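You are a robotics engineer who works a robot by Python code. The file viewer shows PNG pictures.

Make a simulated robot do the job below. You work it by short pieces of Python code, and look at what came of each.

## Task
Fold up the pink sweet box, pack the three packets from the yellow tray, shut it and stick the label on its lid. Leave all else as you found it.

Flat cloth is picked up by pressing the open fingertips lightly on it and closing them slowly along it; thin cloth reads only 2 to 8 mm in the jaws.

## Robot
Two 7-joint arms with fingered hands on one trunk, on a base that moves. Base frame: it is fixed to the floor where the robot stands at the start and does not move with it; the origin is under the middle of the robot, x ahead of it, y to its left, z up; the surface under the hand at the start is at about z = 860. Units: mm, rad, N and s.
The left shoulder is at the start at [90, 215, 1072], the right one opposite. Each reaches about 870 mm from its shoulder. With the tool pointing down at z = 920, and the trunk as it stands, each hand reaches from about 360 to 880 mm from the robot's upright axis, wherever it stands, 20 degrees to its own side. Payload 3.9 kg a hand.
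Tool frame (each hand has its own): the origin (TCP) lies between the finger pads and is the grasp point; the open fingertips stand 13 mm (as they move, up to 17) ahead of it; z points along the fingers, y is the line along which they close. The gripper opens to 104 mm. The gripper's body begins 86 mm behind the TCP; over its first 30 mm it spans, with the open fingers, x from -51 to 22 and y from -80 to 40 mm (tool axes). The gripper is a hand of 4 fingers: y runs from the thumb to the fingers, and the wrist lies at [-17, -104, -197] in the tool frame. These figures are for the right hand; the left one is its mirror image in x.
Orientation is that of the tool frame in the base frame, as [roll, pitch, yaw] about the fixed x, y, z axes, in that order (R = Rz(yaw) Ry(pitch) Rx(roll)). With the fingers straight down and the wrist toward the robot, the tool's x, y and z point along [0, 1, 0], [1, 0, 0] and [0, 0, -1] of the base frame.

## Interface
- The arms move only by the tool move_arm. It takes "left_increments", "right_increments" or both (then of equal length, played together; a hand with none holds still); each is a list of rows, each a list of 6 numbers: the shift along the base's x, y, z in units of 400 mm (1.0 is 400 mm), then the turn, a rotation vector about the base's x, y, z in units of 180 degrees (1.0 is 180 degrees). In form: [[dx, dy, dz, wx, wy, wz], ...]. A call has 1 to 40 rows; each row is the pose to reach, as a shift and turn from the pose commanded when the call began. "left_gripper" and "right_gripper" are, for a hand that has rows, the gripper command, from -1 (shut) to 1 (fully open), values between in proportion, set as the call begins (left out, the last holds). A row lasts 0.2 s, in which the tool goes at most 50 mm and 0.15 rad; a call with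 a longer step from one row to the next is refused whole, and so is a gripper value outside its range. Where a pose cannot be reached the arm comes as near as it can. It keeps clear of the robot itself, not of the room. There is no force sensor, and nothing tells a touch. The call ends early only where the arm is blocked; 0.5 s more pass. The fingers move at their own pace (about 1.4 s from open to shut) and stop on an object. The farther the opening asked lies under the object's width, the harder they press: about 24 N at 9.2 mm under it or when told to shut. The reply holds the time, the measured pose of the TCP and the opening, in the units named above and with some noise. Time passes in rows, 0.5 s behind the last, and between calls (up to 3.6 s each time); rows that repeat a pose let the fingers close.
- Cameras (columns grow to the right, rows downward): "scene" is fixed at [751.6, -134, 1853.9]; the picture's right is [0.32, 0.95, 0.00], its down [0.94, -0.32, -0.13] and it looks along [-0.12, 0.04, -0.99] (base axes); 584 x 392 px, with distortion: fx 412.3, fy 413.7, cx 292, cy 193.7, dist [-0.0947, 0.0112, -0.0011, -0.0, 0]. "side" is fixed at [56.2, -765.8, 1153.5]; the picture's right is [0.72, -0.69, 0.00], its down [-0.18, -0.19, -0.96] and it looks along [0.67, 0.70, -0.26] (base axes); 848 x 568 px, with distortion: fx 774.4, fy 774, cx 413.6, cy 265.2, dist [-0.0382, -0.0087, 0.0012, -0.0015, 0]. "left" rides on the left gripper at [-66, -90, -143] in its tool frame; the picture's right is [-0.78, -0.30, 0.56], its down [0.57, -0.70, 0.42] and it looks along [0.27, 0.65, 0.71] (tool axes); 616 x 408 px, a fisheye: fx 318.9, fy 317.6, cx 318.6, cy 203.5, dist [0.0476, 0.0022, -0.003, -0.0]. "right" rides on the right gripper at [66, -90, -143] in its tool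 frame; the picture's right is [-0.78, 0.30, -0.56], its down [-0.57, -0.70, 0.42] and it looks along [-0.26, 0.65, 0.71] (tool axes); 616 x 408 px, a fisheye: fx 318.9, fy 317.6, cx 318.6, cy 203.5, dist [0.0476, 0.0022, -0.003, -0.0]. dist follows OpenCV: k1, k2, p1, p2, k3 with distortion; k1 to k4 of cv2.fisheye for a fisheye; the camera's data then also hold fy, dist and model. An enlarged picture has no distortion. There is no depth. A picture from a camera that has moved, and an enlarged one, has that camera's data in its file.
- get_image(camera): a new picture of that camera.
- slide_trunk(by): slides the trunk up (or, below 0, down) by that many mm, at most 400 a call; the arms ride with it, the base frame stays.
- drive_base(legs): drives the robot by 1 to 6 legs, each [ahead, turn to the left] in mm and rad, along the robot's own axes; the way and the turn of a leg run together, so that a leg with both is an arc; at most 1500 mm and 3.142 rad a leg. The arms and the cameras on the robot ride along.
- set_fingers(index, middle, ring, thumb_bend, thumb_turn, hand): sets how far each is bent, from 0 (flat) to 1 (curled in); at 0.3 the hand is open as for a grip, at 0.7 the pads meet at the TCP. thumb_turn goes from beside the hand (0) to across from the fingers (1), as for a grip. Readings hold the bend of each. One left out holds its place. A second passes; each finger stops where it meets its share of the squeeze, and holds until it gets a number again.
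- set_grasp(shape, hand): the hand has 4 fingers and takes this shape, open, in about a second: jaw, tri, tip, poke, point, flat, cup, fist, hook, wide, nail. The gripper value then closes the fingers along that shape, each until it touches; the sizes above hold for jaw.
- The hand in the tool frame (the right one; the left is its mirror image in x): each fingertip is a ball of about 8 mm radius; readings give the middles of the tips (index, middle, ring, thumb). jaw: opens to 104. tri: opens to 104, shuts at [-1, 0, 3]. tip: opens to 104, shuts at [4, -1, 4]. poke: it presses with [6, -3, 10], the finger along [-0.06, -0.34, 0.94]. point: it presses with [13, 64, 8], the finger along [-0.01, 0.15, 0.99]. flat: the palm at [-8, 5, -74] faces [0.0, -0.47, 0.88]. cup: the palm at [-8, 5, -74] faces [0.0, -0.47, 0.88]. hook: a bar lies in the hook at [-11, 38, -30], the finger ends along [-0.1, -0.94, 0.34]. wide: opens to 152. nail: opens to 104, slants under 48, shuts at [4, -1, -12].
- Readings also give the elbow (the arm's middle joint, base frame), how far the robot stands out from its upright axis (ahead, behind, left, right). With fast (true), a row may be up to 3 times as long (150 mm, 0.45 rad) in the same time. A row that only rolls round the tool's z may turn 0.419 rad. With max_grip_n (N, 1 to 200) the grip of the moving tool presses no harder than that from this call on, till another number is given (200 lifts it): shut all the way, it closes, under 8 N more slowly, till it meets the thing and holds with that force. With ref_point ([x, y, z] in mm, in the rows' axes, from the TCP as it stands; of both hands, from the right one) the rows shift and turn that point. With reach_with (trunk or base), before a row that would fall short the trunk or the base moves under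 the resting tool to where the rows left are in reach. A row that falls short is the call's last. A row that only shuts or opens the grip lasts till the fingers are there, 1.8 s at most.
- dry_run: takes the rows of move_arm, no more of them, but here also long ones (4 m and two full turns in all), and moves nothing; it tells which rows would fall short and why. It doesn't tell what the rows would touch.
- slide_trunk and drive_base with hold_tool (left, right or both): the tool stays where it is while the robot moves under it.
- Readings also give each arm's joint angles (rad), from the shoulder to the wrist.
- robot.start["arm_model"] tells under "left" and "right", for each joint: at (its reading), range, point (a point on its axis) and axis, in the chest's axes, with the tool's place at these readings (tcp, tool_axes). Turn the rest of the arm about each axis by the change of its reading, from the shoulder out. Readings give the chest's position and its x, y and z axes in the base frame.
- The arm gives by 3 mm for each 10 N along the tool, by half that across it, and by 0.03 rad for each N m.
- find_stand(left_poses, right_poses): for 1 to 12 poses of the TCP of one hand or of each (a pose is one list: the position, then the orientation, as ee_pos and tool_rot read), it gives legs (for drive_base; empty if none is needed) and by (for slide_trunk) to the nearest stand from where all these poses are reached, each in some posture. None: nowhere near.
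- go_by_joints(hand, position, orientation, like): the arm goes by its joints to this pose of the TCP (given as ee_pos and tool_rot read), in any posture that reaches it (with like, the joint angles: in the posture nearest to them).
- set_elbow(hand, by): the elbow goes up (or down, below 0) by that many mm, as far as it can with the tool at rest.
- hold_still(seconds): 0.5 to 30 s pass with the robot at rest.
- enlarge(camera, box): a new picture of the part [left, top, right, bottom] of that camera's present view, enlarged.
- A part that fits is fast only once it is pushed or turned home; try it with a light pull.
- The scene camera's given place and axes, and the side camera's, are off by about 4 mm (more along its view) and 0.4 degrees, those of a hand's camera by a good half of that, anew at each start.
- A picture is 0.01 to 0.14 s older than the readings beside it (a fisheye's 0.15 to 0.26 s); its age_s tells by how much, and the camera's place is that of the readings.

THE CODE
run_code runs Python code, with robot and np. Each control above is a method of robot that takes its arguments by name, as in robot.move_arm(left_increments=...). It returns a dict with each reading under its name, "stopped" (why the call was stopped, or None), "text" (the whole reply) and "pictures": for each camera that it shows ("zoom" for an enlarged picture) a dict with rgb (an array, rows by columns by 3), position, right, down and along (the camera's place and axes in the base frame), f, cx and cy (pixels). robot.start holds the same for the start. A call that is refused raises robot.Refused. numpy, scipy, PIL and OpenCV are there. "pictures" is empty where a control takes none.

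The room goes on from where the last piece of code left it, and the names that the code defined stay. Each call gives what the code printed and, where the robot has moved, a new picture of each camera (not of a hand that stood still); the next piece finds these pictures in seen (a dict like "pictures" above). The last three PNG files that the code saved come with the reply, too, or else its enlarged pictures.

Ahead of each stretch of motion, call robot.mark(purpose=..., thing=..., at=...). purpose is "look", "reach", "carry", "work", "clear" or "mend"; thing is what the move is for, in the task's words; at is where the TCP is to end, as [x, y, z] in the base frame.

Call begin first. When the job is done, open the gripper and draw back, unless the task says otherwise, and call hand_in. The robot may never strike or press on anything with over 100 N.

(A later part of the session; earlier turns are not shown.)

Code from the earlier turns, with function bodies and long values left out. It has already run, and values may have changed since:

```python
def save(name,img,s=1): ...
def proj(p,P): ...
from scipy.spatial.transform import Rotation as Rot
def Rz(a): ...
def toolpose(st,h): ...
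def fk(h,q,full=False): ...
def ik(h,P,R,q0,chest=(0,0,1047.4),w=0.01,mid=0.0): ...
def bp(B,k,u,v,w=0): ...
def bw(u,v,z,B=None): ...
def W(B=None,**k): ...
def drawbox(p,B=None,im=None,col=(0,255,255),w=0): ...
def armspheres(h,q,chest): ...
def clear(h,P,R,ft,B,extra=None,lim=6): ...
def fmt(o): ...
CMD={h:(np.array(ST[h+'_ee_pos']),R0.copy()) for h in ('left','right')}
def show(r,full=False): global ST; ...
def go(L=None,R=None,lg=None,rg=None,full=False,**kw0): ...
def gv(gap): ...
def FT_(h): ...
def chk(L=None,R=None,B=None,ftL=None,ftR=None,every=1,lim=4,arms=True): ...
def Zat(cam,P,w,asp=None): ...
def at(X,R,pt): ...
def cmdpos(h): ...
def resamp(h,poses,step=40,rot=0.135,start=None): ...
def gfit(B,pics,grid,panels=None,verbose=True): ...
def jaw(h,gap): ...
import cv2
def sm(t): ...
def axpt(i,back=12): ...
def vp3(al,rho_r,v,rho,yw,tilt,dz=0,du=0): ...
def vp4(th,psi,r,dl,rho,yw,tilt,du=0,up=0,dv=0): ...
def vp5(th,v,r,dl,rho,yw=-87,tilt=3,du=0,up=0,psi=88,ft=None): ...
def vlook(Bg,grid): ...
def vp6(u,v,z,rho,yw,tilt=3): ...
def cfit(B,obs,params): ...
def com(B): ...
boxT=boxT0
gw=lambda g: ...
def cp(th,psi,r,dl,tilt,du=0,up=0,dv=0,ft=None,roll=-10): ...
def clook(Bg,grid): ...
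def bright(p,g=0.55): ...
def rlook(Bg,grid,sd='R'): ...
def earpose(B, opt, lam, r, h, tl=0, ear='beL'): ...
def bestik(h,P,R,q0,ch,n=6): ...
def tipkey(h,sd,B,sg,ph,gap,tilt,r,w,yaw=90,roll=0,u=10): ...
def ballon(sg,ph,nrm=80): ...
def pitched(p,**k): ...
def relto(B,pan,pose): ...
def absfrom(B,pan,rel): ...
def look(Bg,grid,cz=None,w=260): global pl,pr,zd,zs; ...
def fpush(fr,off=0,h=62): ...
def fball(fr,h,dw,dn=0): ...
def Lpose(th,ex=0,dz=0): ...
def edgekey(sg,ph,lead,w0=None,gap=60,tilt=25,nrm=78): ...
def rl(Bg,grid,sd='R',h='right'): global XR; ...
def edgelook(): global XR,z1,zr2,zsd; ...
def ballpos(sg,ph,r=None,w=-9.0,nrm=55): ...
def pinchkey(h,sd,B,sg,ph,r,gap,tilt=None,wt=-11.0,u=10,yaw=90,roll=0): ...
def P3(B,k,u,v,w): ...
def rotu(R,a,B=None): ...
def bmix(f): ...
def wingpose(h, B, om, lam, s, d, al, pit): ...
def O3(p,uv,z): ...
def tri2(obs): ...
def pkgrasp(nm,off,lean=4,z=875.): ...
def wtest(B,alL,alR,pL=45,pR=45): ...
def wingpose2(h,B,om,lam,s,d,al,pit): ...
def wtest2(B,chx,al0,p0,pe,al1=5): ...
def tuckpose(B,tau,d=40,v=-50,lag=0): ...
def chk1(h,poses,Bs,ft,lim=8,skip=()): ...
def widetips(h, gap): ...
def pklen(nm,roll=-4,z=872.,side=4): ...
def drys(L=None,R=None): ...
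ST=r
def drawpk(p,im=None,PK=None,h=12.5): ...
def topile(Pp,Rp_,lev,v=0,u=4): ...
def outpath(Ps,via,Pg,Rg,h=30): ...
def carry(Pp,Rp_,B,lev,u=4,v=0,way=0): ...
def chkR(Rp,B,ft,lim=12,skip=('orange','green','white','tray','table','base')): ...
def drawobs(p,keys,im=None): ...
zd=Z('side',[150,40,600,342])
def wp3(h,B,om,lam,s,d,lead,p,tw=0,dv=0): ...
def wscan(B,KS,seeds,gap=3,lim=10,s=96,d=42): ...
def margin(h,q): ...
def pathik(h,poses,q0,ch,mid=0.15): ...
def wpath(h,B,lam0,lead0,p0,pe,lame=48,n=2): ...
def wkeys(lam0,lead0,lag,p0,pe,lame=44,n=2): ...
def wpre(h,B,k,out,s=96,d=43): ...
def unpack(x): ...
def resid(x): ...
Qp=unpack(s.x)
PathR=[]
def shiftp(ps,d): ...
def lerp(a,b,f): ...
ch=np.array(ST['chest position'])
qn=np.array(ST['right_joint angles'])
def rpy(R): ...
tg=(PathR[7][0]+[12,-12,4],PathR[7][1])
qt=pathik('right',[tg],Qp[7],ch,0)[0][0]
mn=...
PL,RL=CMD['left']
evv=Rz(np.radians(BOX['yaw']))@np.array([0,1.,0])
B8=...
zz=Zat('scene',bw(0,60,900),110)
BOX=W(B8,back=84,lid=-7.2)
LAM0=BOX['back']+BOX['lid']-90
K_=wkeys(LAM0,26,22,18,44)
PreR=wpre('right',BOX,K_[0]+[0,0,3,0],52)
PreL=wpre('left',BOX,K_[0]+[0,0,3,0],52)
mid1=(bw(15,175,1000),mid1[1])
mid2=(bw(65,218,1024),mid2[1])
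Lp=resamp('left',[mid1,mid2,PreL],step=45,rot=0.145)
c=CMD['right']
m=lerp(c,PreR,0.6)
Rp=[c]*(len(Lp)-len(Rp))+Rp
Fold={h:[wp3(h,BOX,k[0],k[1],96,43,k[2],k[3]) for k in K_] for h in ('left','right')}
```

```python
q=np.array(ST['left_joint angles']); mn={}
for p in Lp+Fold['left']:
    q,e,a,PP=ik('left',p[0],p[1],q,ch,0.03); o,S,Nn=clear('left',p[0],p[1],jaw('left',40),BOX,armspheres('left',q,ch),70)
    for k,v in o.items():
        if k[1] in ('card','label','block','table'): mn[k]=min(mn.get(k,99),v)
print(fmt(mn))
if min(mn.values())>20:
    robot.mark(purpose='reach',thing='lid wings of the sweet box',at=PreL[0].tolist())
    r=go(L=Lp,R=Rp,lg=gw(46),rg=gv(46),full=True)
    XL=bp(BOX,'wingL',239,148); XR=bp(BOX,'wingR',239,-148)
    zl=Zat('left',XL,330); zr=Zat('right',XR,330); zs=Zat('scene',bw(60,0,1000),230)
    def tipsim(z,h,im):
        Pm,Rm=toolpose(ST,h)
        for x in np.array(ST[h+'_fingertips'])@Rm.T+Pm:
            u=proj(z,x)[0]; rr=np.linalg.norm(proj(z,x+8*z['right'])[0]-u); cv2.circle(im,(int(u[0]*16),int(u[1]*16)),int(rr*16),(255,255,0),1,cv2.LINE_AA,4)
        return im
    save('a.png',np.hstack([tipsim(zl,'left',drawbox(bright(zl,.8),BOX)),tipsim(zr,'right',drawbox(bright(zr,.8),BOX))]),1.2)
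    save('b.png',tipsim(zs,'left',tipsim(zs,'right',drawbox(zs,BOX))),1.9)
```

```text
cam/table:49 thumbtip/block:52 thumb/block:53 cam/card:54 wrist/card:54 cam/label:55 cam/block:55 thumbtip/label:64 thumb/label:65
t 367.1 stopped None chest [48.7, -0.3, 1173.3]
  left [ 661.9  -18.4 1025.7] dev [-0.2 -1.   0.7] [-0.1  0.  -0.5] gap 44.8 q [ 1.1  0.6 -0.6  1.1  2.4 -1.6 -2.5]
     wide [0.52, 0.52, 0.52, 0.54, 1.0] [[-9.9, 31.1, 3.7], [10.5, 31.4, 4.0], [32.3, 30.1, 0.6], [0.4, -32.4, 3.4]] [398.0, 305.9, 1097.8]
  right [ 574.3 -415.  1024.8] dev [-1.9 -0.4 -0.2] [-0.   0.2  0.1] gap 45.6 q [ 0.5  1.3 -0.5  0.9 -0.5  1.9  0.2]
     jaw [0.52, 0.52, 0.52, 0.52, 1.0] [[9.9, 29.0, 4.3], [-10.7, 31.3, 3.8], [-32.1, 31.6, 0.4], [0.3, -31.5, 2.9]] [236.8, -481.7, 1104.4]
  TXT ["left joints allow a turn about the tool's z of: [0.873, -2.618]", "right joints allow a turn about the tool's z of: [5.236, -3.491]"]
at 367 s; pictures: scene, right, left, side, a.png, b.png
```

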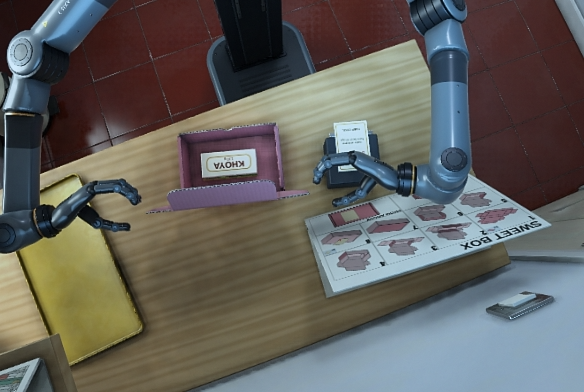

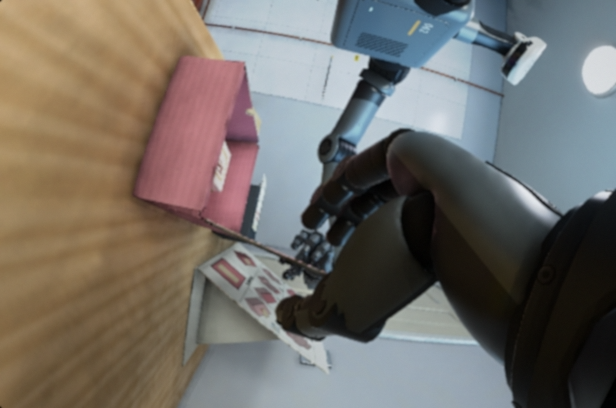

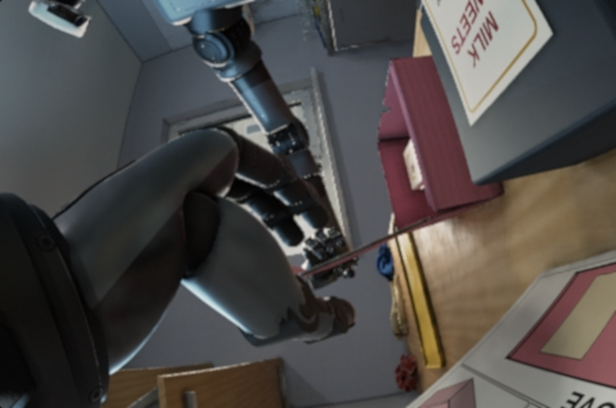

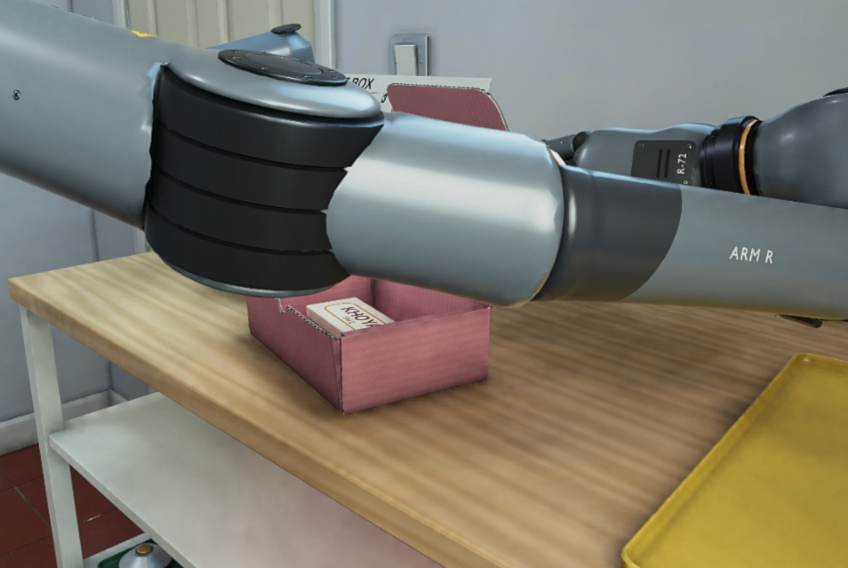

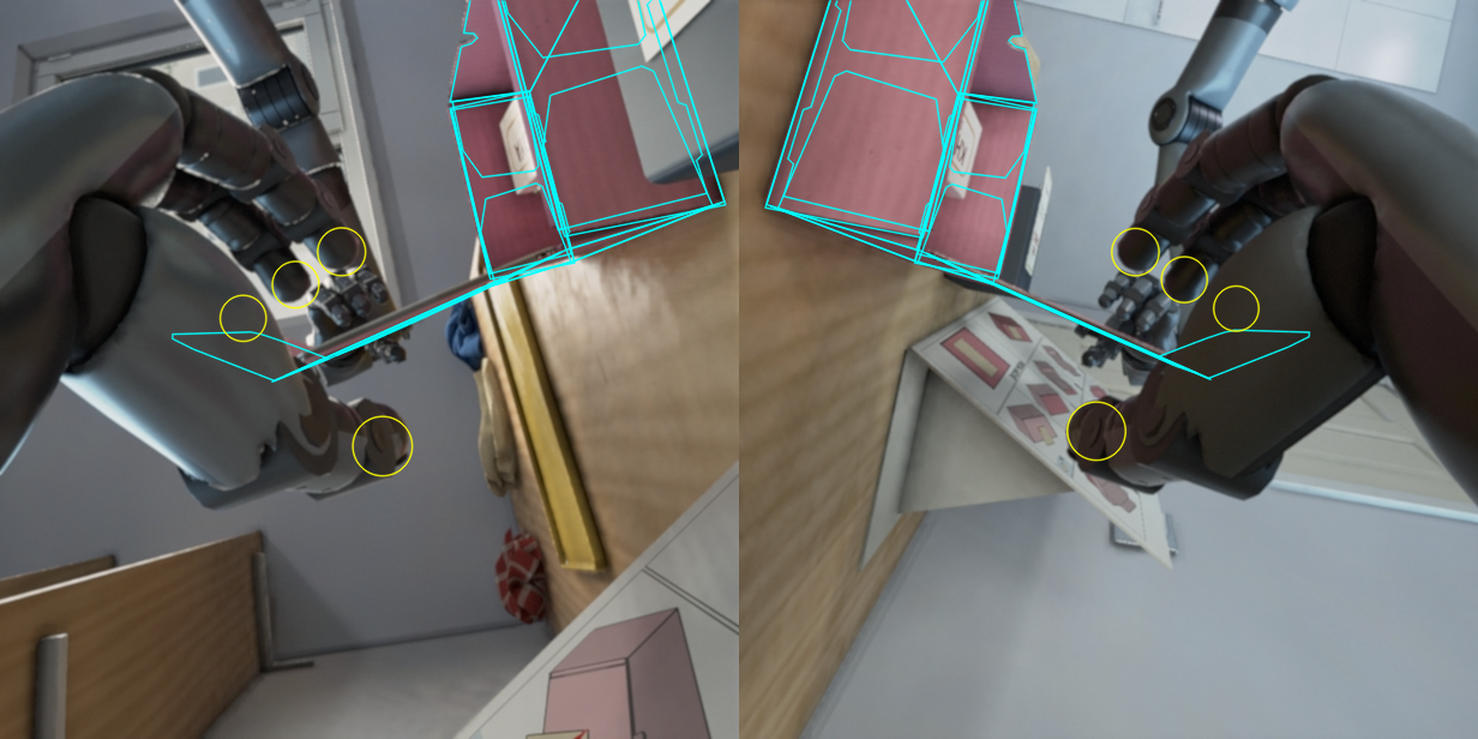

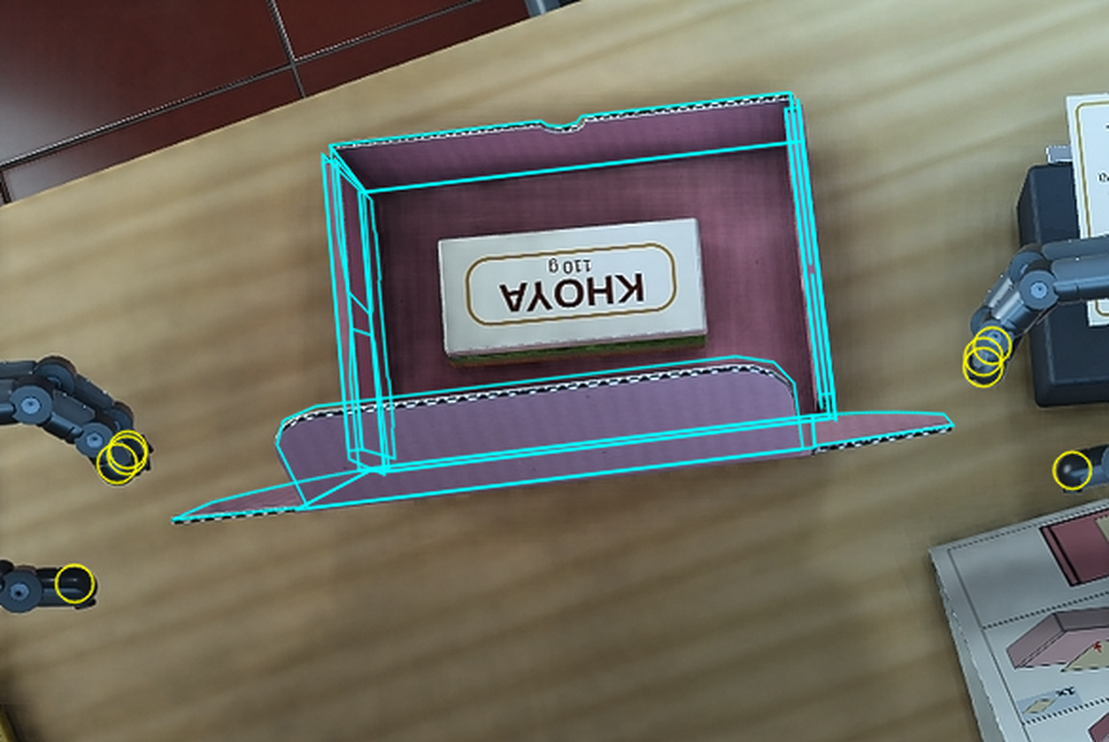

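```python
G0={h:wp3(h,BOX,0,LAM0+0.7,96,42,25,18) for h in ('left','right')}
robot.mark(purpose='reach',thing='lid wings of the sweet box',at=G0['right'][0].tolist())
P2={h:[lerp(CMD[h],G0[h],f) for f in (0.45,0.85,1)] for h in G0}
r=go(L=P2['left'],R=P2['right'])
r=go(L=[G0['left']],R=[G0['right']],lg=-1,rg=-1,max_grip_n=16,full=True)
def wlook(B,grid=None):
    global zl,zr,zs,zd
    zl=Zat('left',CMD['left'][0],330); zr=Zat('right',CMD['right'][0],330); zs=Zat('scene',bw(40,0,980),190); zd=Zat('side',bw(20,0,970),480)
    if grid: B=gfit(B,[zs,zd,zl,zr],grid)
    save('a.png',np.hstack([tipsim(zl,'left',drawbox(bright(zl,.7),B)),tipsim(zr,'right',drawbox(bright(zr,.7),B))]),1.2)
    save('b.png',tipsim(zs,'left',tipsim(zs,'right',drawbox(zs,B))),1.9); save('c.png',drawbox(zd,B),1.2)
    return B
Bc=wlook(W(BOX,wingL=8,wingR=8),[{'x':(4,2),'y':(4,2),'yaw':(2,1)},{'lid':(8,2),'wingR':(15,5),'wingL':(15,5)},{'back':(4,2),'lid':(4,2)}])
```

```text
t 368.2 stopped None chest [49.1, -0.3, 1172.8]
  left [ 649.1  -67.8 1025.4] dev [-0.8  1.1  0.2] [-0.1 -0.1 -0.7] gap 44.8 q [ 1.1  0.5 -0.7  1.   2.4 -1.6 -2.5]
  right [ 587.2 -362.9 1025.1] dev [ 0.8 -0.2 -0.1] [-0.2  0.   0. ] gap 45.6 q [ 0.5  1.2 -0.5  1.  -0.5  1.8  0.2]
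  TXT ["left joints allow a turn about the tool's z of: [0.873, -2.618]", "right joints allow a turn about the tool's z of: [5.061, -3.491]"]
t 371.4 stopped None chest [49.1, -0.0, 1172.8]
  left [ 648.2  -67.4 1026.2] dev [-1.7  1.5  1. ] [-0.2 -0.3 -0.7] gap 0.9 q [ 1.1  0.5 -0.7  1.   2.4 -1.6 -2.5]
     wide [0.71, 0.7, 0.7, 0.69, 1.0] [[-6.7, 5.3, 2.6], [10.8, 6.8, 2.9], [29.4, 5.5, 0.1], [-0.4, -8.8, 3.5]] [406.7, 276.1, 1097.7]
  right [ 585.9 -362.3 1024.3] dev [-0.5  0.4 -0.9] [-0.2  0.2  0.1] gap 0.2 q [ 0.5  1.2 -0.5  1.  -0.5  1.8  0.2]
     jaw [0.69, 0.71, 0.71, 0.67, 1.0] [[7.3, 3.2, 2.9], [-11.7, 4.8, 2.9], [-29.6, 4.4, -0.5], [-0.2, -11.0, 2.1]] [244.1, -478.6, 1093.9]
  TXT ["left joints allow a turn about the tool's z of: [0.873, -2.618]", "right joints allow a turn about the tool's z of: [5.061, -3.491]"]
gfit {'x': 520.9, 'y': -194.7, 'yaw': -12.2, 'lid': -10.5, 'wingR': 7.3, 'wingL': 13.0, 'back': 84.0} 861
at 371 s; pictures: scene, right, left, side, a.png, b.png, c.png
```

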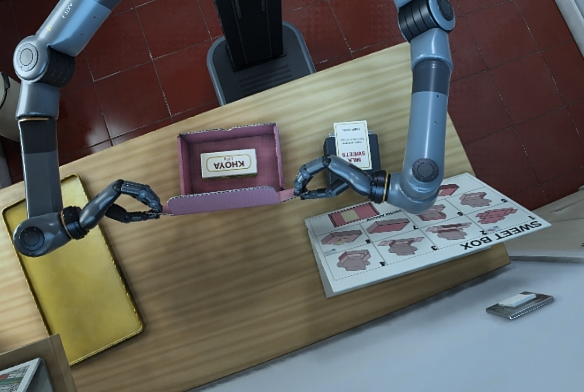

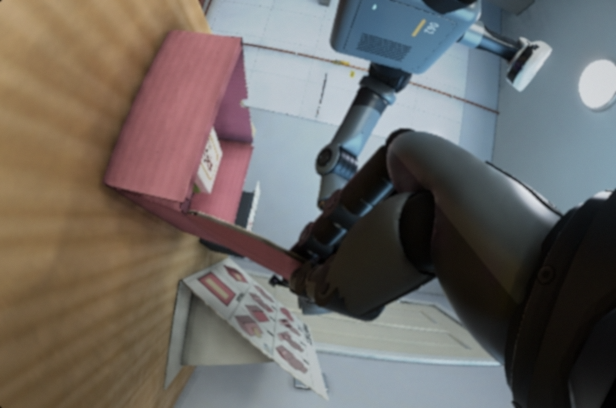

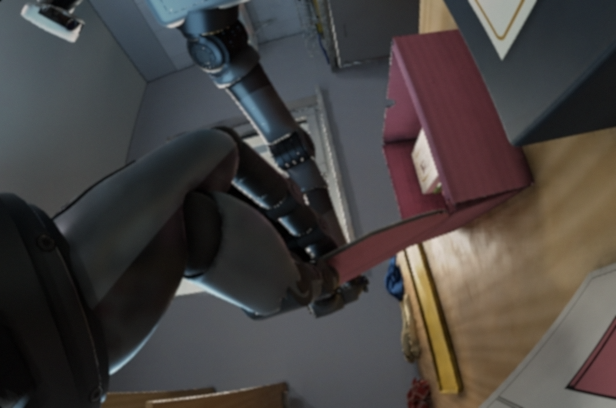

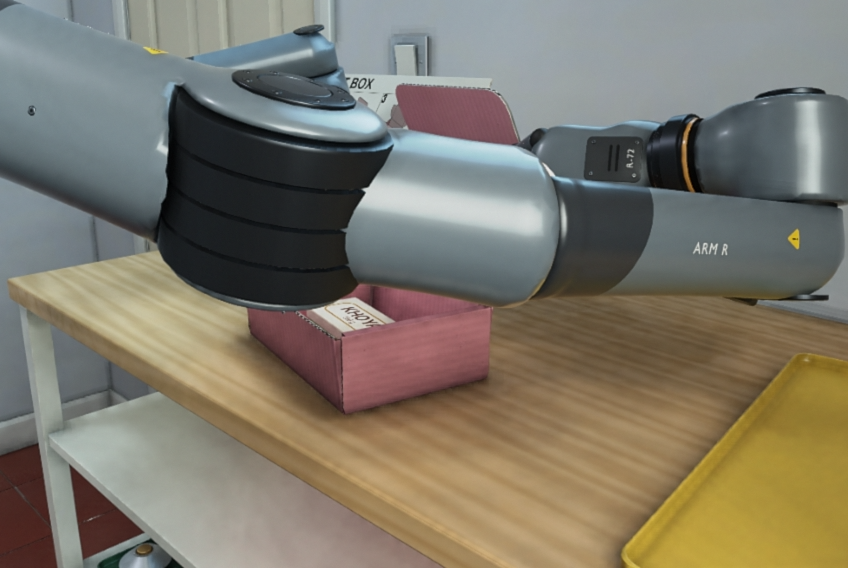

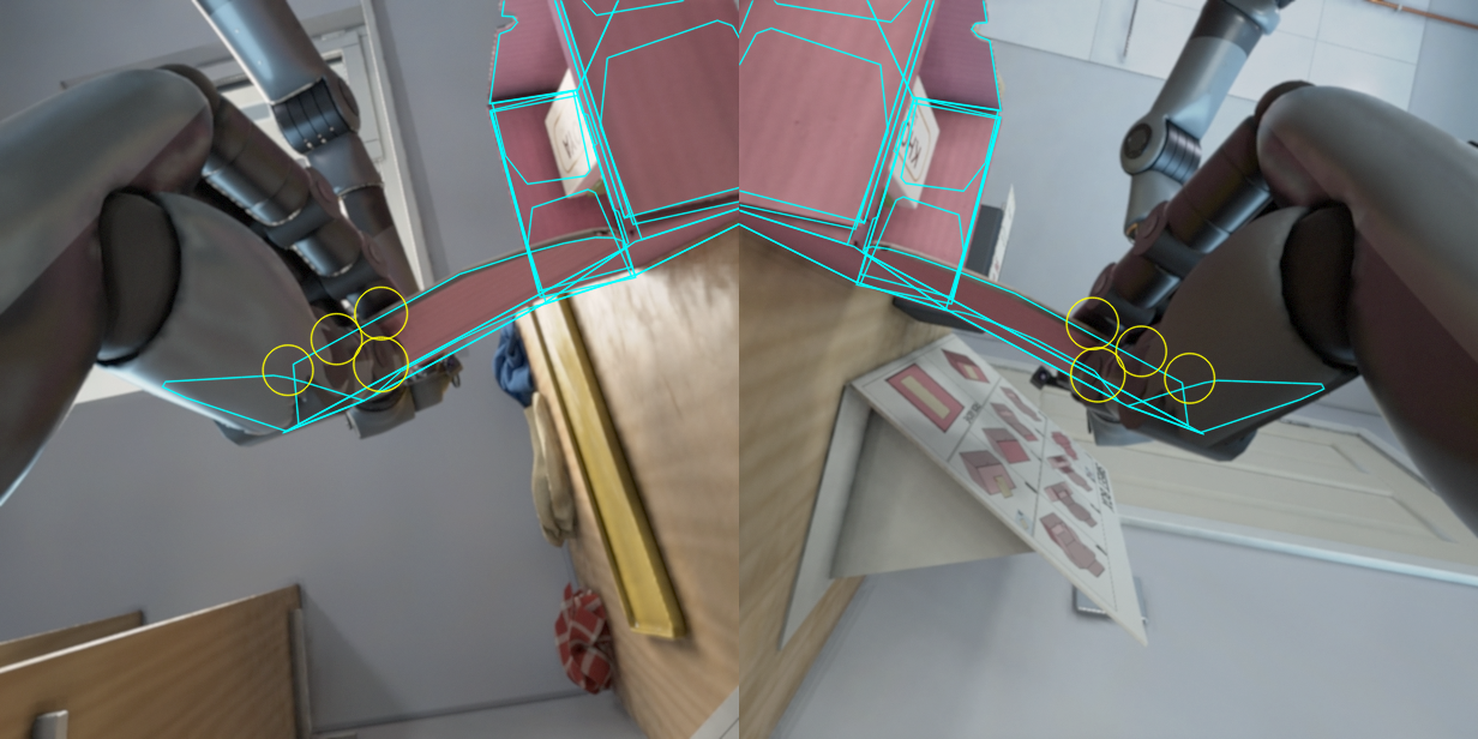

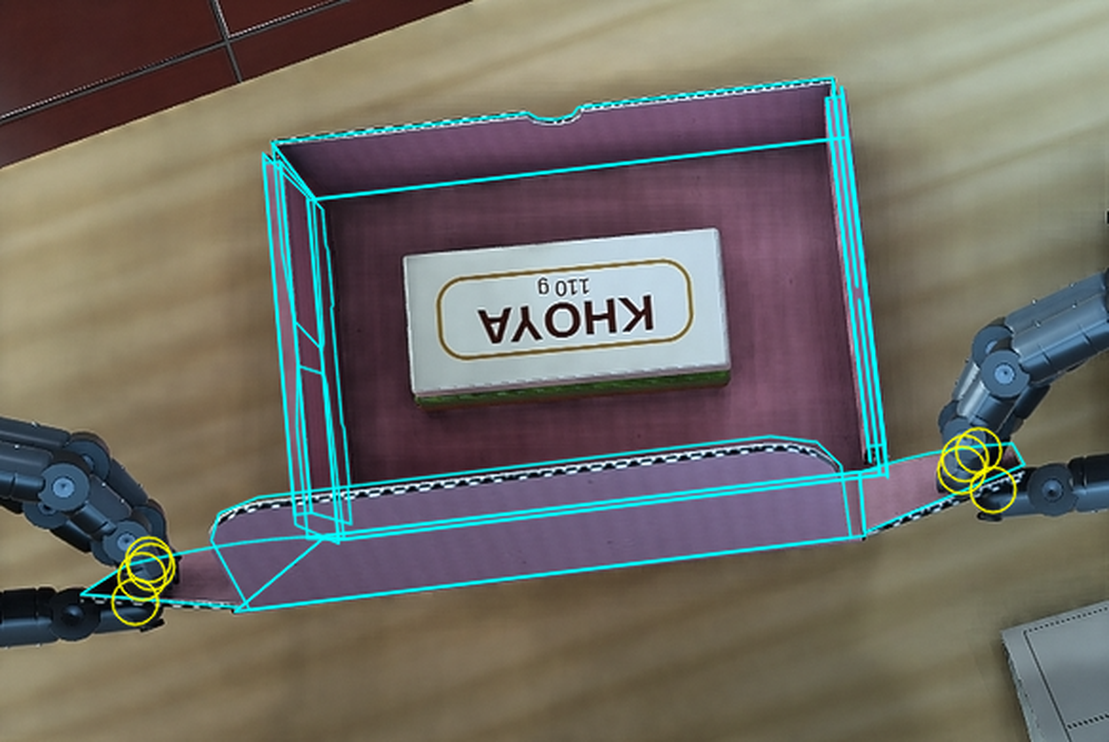

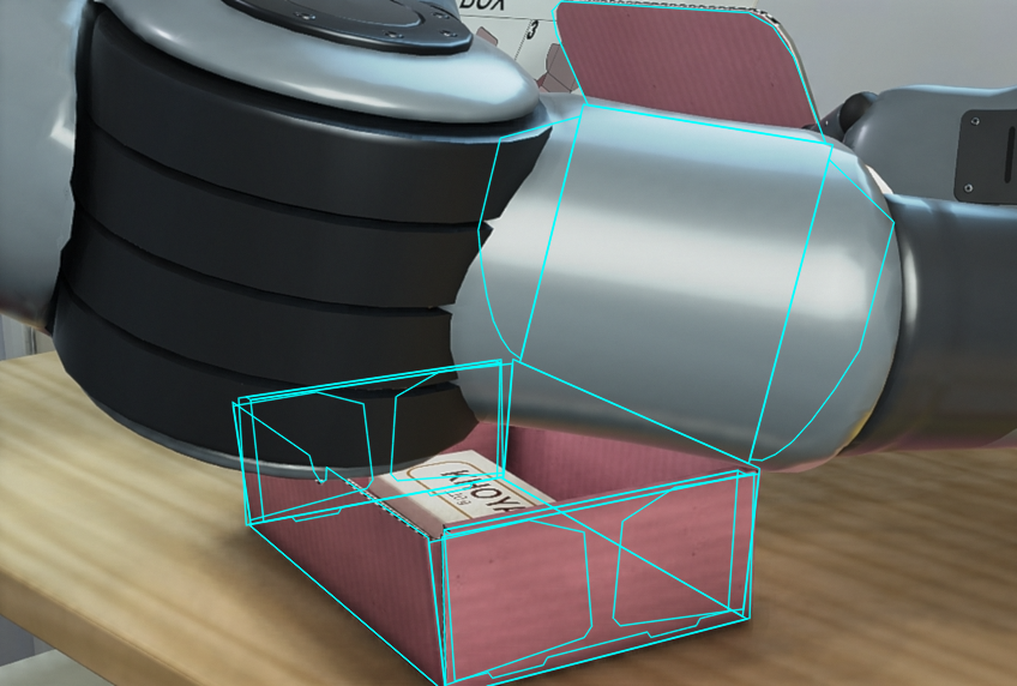

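```python
def pinchpt(h):
    ft=np.array(ST[h+'_fingertips']); return np.array([0,(ft[:2,1].mean()+ft[3,1])/2,(ft[:2,2].mean()+ft[3,2])/2])
def wp4(h,B,k,sd,pt):
    P,R=wp3(h,B,k[0],k[1],sd[0],sd[1],k[2],k[3]); return at(P+R@[0,0,3.5],R,pt)
BOX=W(Bc,x=520.3)
SDh={};PT={}
for h in ('left','right'):
    PT[h]=pinchpt(h); Pm,Rm=toolpose(ST,h); Rw_,t=boxT(BOX)['wing'+h[0].upper()]; l=(Pm+Rm@PT[h]-t)@Rw_
    SDh[h]=(l[0]-143,abs(l[1])-105.3); print(h,PT[h].round(1),np.round(SDh[h],1),l[2].round(1))
KS=np.array([(10,-16,15,18),(30,-13,13,18),(62,-4,-2,20),(94,7,-21,24)],float)
ks=[KS[0]+(KS[1]-KS[0])*f for f in (0.35,0.7,1)]+[KS[1]+(KS[2]-KS[1])*f for f in (1/3,2/3,1)]+[KS[2]+(KS[3]-KS[2])*f for f in (0.3,0.6,0.85,1)]
Pw_={h:[wp4(h,BOX,k,SDh[h],PT[h]) for k in ks] for h in SDh}
for h in Pw_:
    pp=[CMD[h]]+Pw_[h]; print(h,[(round(float(np.linalg.norm(b[0]-a[0]))),round(float(Rot.from_matrix(b[1]@a[1].T).magnitude()),2)) for a,b in zip(pp[:-1],pp[1:])])
nxt={h:[wp4(h,BOX,k,SDh[h],PT[h]) for k in ((93,25,-21,34),(93,44,-21,44))] for h in SDh}
t=drys(L=Pw_['left'],R=Pw_['right']); print(t,drys(L=Pw_['left']+nxt['left'],R=Pw_['right']+nxt['right']))
if 'every' in t[0]:
    robot.mark(purpose='work',thing='lid wings of the sweet box',at=Pw_['right'][-1][0].tolist())
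    r=go(L=Pw_['left'],R=Pw_['right'],full=True)
    Bd=wlook(W(BOX,wingL=92,wingR=92,lid=13),[{'x':(8,2),'y':(6,2),'yaw':(4,1)},{'lid':(12,2),'back':(6,2)},{'wingR':(15,3),'wingL':(15,3)},{'back':(4,2),'lid':(4,2)}])
```

```text
left [ 0.  -1.4  3.1] [96.1 44.9] -1.5
right [ 0.  -3.5  2.5] [95.  44.2] -0.6
left [(10, 0.12), (7, 0.11), (6, 0.1), (13, 0.11), (13, 0.11), (12, 0.11), (11, 0.08), (11, 0.08), (9, 0.07), (5, 0.04)]
right [(11, 0.12), (7, 0.11), (6, 0.1), (13, 0.11), (12, 0.11), (12, 0.11), (11, 0.08), (11, 0.08), (8, 0.07), (5, 0.04)]
['every row is in reach'] ['every row is in reach']
t 373.9 stopped None chest [48.3, -0.3, 1173.5]
  left [ 561.8 -100.5 1023.7] dev [-1.3 -0.5  2.7] [-0.3 -0.2 -0.7] gap 1.7 q [ 0.7  0.8 -1.   2.3  0.6 -0.5 -1. ]
     wide [0.7, 0.71, 0.71, 0.69, 1.0] [[-7.1, 7.3, 4.6], [11.3, 6.6, 2.9], [29.9, 3.0, 0.6], [-1.1, -8.1, 1.7]] [311.2, 394.2, 1027.3]
  right [ 518.4 -299.6 1022. ] dev [-2.9 -2.8  2.3] [-0.2 -0.4 -0.7] gap 0.2 q [-0.7  1.2  0.3  2.2 -0.6  0.5  0.3]
     jaw [0.69, 0.71, 0.71, 0.68, 1.0] [[6.7, 5.1, 5.2], [-11.0, 4.0, 3.7], [-29.8, 4.4, -0.1], [-0.2, -9.4, 1.5]] [4.8, -487.1, 1104.9]
  TXT ["left joints allow a turn about the tool's z of: [3.665, -1.396]", "right joints allow a turn about the tool's z of: [1.92, -3.316]"]
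gfit {'x': 516.0, 'y': -192.5, 'yaw': -12.5, 'lid': 13.3, 'back': 82.3, 'wingR': 97.8, 'wingL': 94.2} 718
at 374 s; pictures: scene, right, left, side, a.png, b.png, c.png
```

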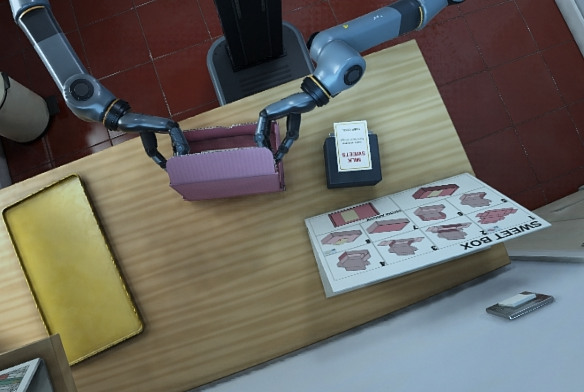

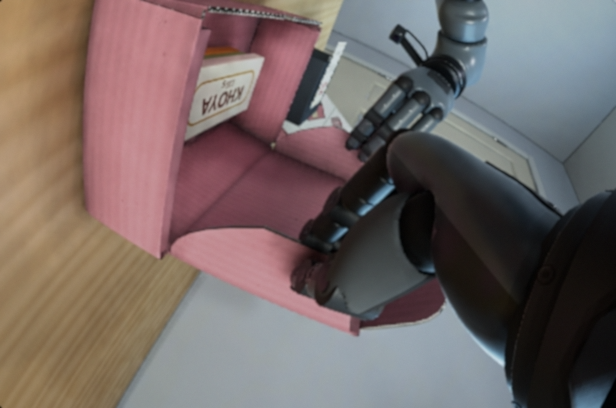

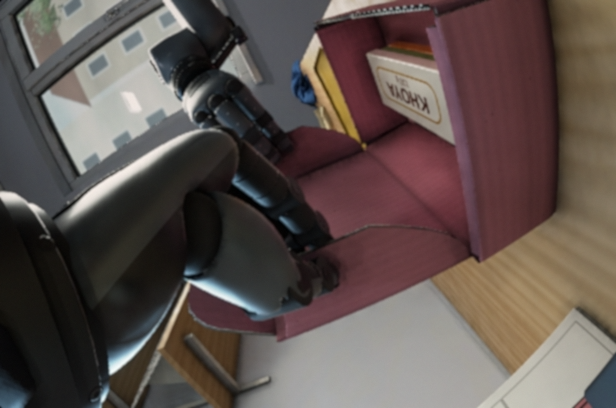

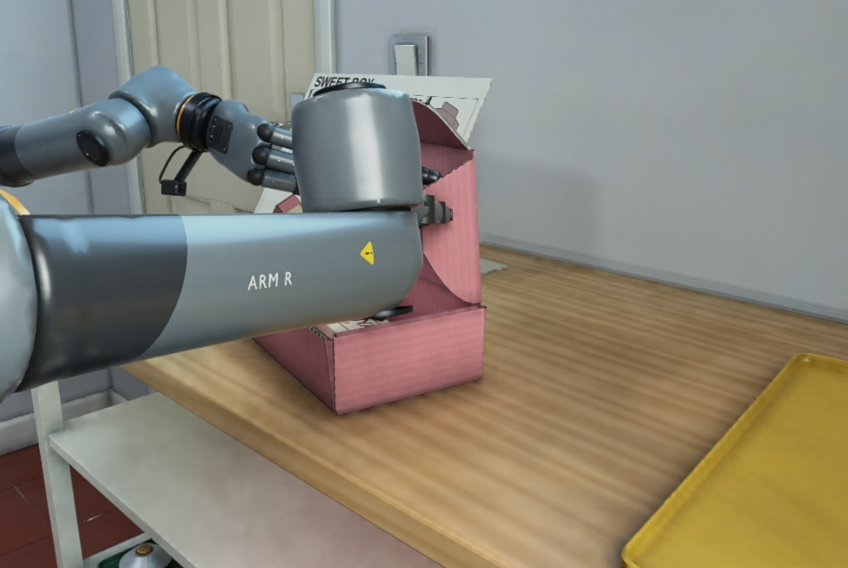

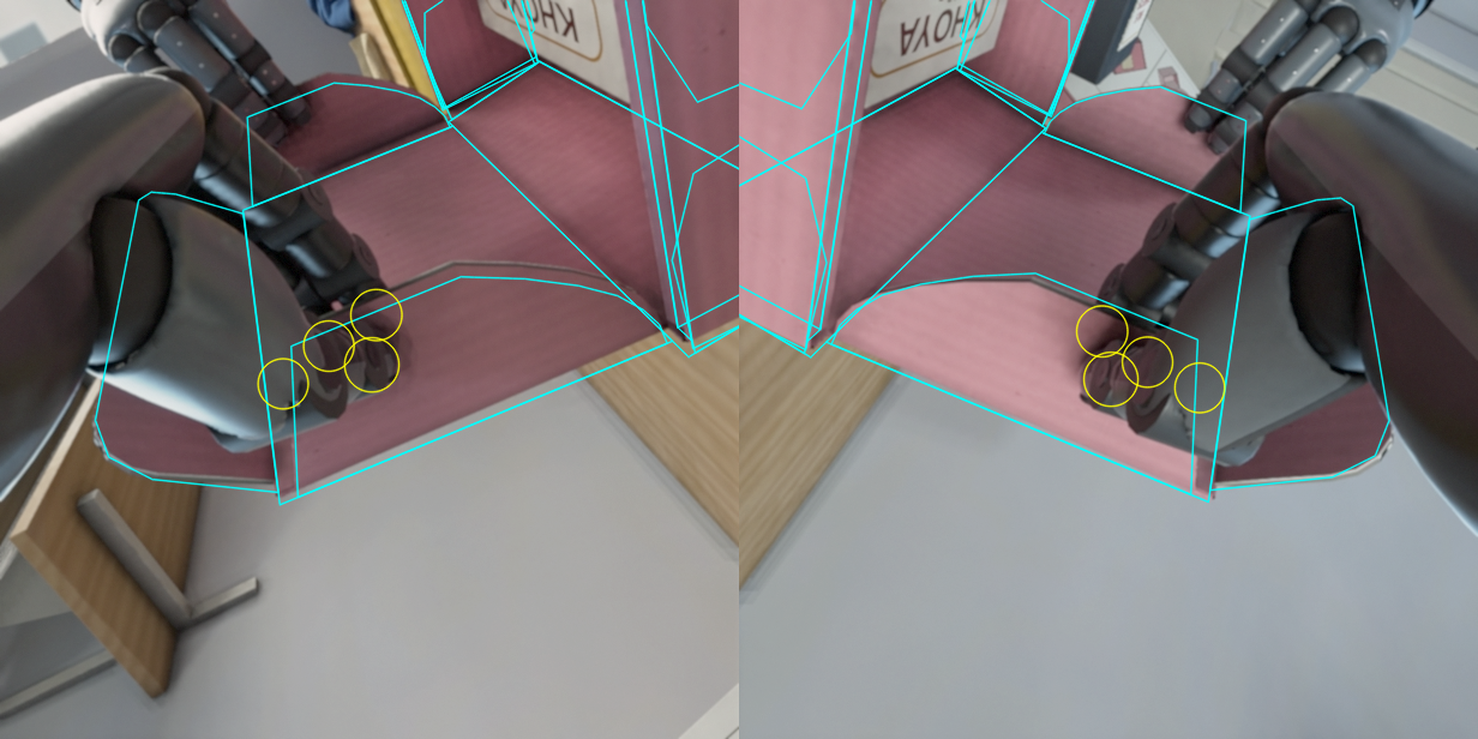

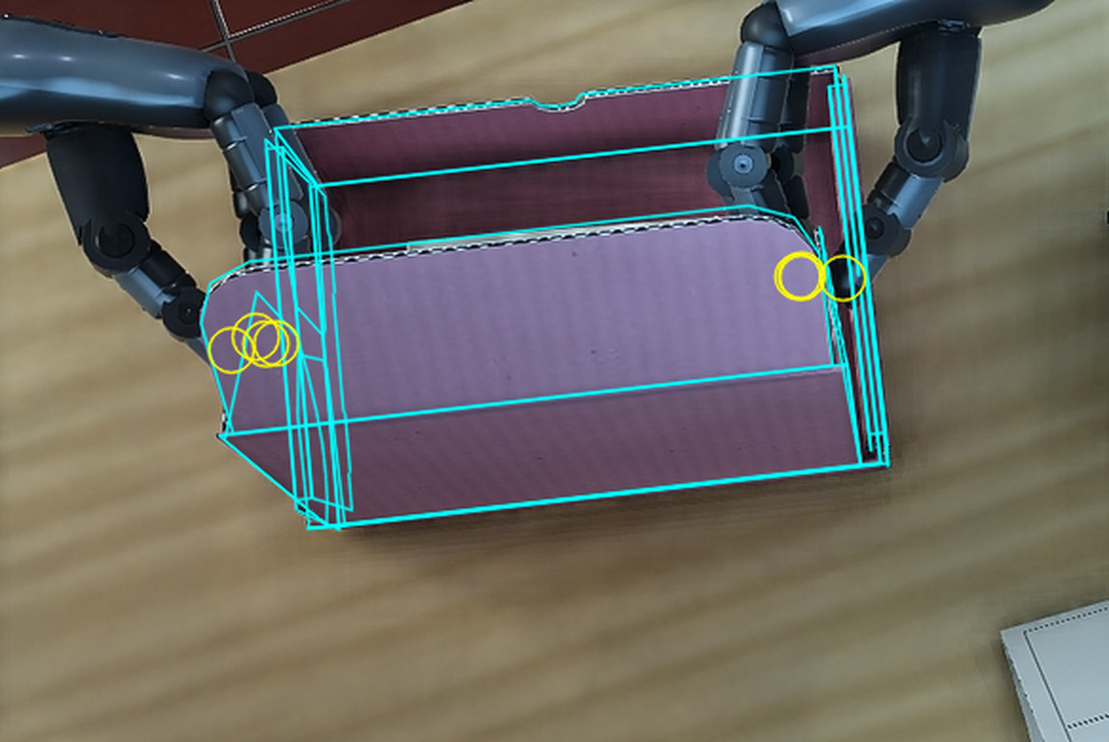

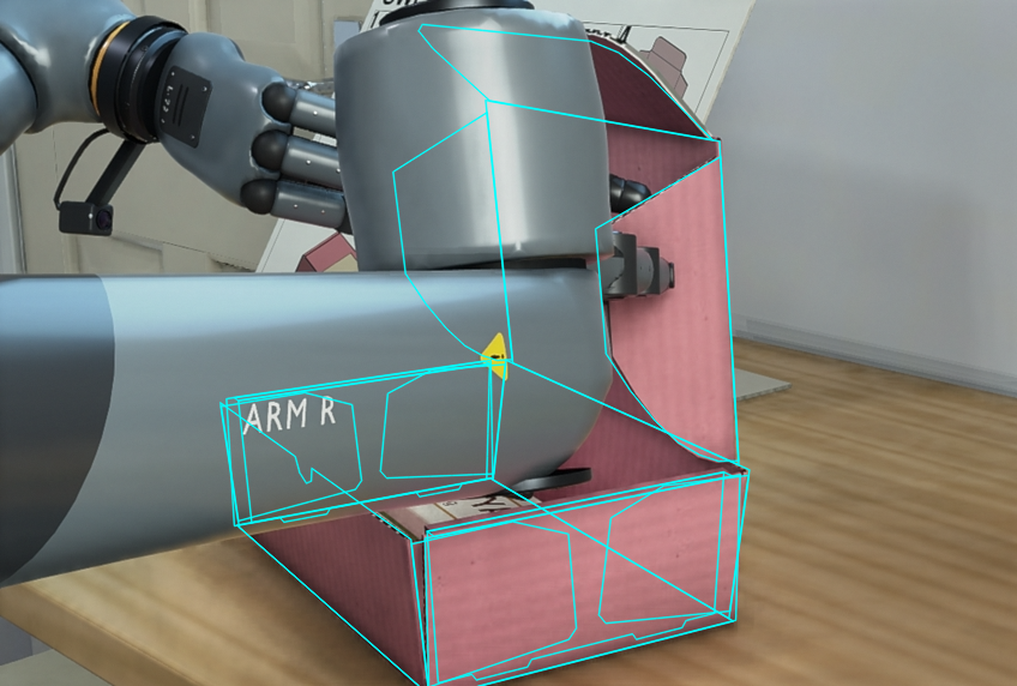

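```python
BOX=W(Bd,back=83,lid=12.6)
for h in ('left','right'):
    PT[h]=pinchpt(h); Pm,Rm=toolpose(ST,h); Rw_,t=boxT(BOX)['wing'+h[0].upper()]; l=(Pm+Rm@PT[h]-t)@Rw_; lc=(CMD[h][0]+CMD[h][1]@PT[h]-t)@Rw_
    SDh[h]=(l[0]-143-1.0,abs(l[1])-105.3); print(h,PT[h].round(1),np.round(SDh[h],1),l[2].round(1),(lc-l).round(1))
OM={'left':95.5,'right':98.5}
lams=[10,17,24,31,38,43,47]
def swing(h,lam): return wp4(h,W(BOX,back=83+2*(lam-6)/41),(OM[h],lam,-21,24+(lam-6)*22/41),SDh[h],PT[h])
Pw_={h:[swing(h,l) for l in lams] for h in SDh}
t=drys(L=Pw_['left'],R=Pw_['right']); print(t,[(Pw_[h][0][0]-CMD[h][0]).round(1) for h in Pw_])
for h in Pw_:
    q=np.array(ST[h+'_joint angles'])
    for p in Pw_[h]: q,e,a,PP=ik(h,p[0],p[1],q,ch,0.03)
    o,S,Nn=clear(h,p[0],p[1],FT_(h),W(BOX,lid=54),armspheres(h,q,ch),25); print(h,p[0].round(0),q.round(1),fmt({k:v for k,v in o.items() if not k[1].startswith('wing')}))
```

```text
left [ 0.  -0.6  2.7] [96.9 45.9] 2.5 [-2.8 -1.  -0.8]
right [ 0.  -2.4  3. ] [95.  43.9] -6.4 [-2.6  1.5  3.7]
['every row is in reach'] [array([-8. ,  2.3, -2.8]), array([-7.1,  5.4, -2.9])]
left [514. -89. 963.] [ 0.2  0.6 -1.   2.2 -0.1 -0.3 -1.2] index/front:6 index/rimL:16 index/inL:16 index/feL:20 ringtip/lid:20 indextip/rimL:20 indextip/inL:20 index/sideL:21 ring/lid:23 thumb/rimL:23 thumb/sideL:23 thumbtip/rimL:23 thumbtip/inL:23 palm/front:23 thumb/inL:24 indextip/sideL:24 thumbtip/sideL:24 ring/tuck:24
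right [ 473. -282.  963.] [-0.8  0.6  0.1  2.3 -0.9  0.5 -0.3] index/front:6 ringtip/lid:19 index/rimR:19 index/inR:19 ring/lid:21 palm/front:22 indextip/rimR:22 indextip/inR:22 index/feR:22 thumb/rimR:23 thumb/sideR:23 ring/tuck:24 index/sideR:24 thumb/inR:24 thumbtip/rimR:25 thumbtip/inR:25
at 374 s; pictures: scene, side
```

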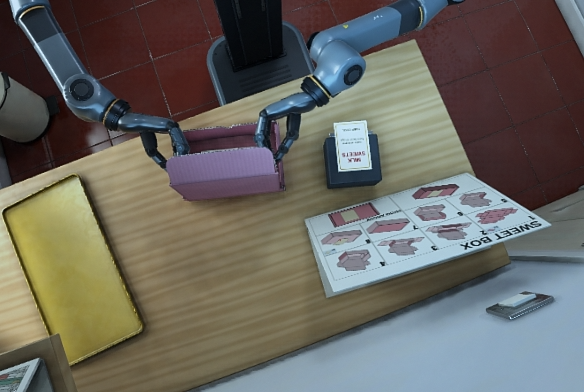

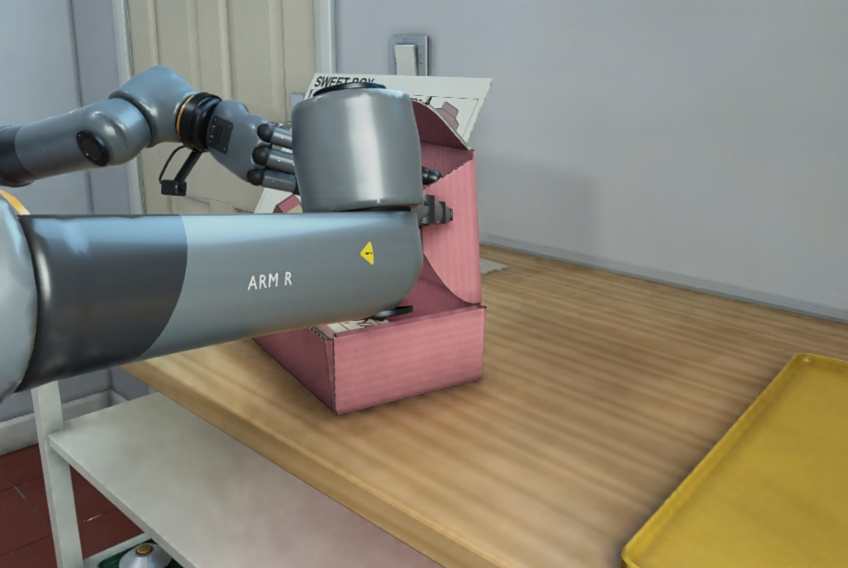

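```python
OM={'left':96.5,'right':96.0}
lams=[10,17,24,31,37,42,45]
def swing(h,lam): return wp4(h,W(BOX,back=83+2*(lam-6)/39),(OM[h],lam,-21,24+(lam-6)*26/39),SDh[h],PT[h])
Pw_={h:[swing(h,l) for l in lams] for h in SDh}
t=drys(L=Pw_['left'],R=Pw_['right']); print(t,[(Pw_[h][0][0]-CMD[h][0]).round(1) for h in Pw_])
for h in Pw_:
    q=np.array(ST[h+'_joint angles'])
    for p in Pw_[h]: q,e,a,PP=ik(h,p[0],p[1],q,ch,0.03)
    o,S,Nn=clear(h,p[0],p[1],FT_(h),W(BOX,lid=52),armspheres(h,q,ch),20); print(h,p[0].round(0),q.round(1),fmt({k:v for k,v in o.items() if not k[1].startswith('wing')}))
if 'every' in t[0]:
    robot.mark(purpose='work',thing='lid of the sweet box',at=Pw_['right'][-1][0].tolist())
    r=go(L=Pw_['left'],R=Pw_['right'],full=True)
    Be=wlook(W(BOX,wingL=92,wingR=92,lid=50),[{'x':(12,2),'y':(6,2),'yaw':(4,1)},{'lid':(12,2),'back':(6,2)},{'wingR':(9,3),'wingL':(9,3)},{'tuck':(9,3),'lid':(4,2)}])
```

```text
['every row is in reach'] [array([-8.1,  1.4, -2.7]), array([-7.8,  3.4, -2.9])]
left [515. -90. 967.] [ 0.3  0.7 -1.   2.3 -0.  -0.5 -1.1] index/front:15 ringtip/lid:18 ring/tuck:20
right [ 474. -284.  966.] [-0.8  0.8  0.2  2.3 -0.9  0.4 -0.1] index/front:16 ringtip/lid:18 ring/tuck:20
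t 375.8 stopped None chest [48.3, 0.1, 1173.5]
  left [512.6 -88.6 970.3] dev [-2.1  1.2  3.6] [-0.2 -0.1 -0.7] gap 1.6 q [ 0.3  0.7 -1.   2.3 -0.  -0.5 -1.1]
     wide [0.7, 0.71, 0.72, 0.69, 1.0] [[-6.5, 8.0, 4.9], [10.5, 4.8, 2.3], [30.3, 1.7, -0.4], [-0.6, -6.3, 1.4]] [220.7, 377.0, 948.5]
  right [ 472.9 -285.7  969.5] dev [-0.9 -1.3  3.1] [-0.1 -0.4 -0.5] gap 0.2 q [-0.8  0.8  0.2  2.3 -0.9  0.4 -0.1]
     jaw [0.69, 0.72, 0.72, 0.67, 1.0] [[6.7, 5.1, 5.2], [-11.3, 2.6, 2.7], [-29.9, 2.8, -1.2], [1.0, -10.2, 1.8]] [-65.9, -413.6, 1042.8]
  TXT ["left joints allow a turn about the tool's z of: [2.967, -1.92]", "right joints allow a turn about the tool's z of: [1.745, -0.524]"]
gfit {'x': 516.6, 'y': -191.8, 'yaw': -12.7, 'lid': 43.1, 'back': 88.5, 'wingR': 98.4, 'wingL': 86.6, 'tuck': 43.3} 862
at 376 s; pictures: scene, right, left, side, a.png, b.png, c.png
```

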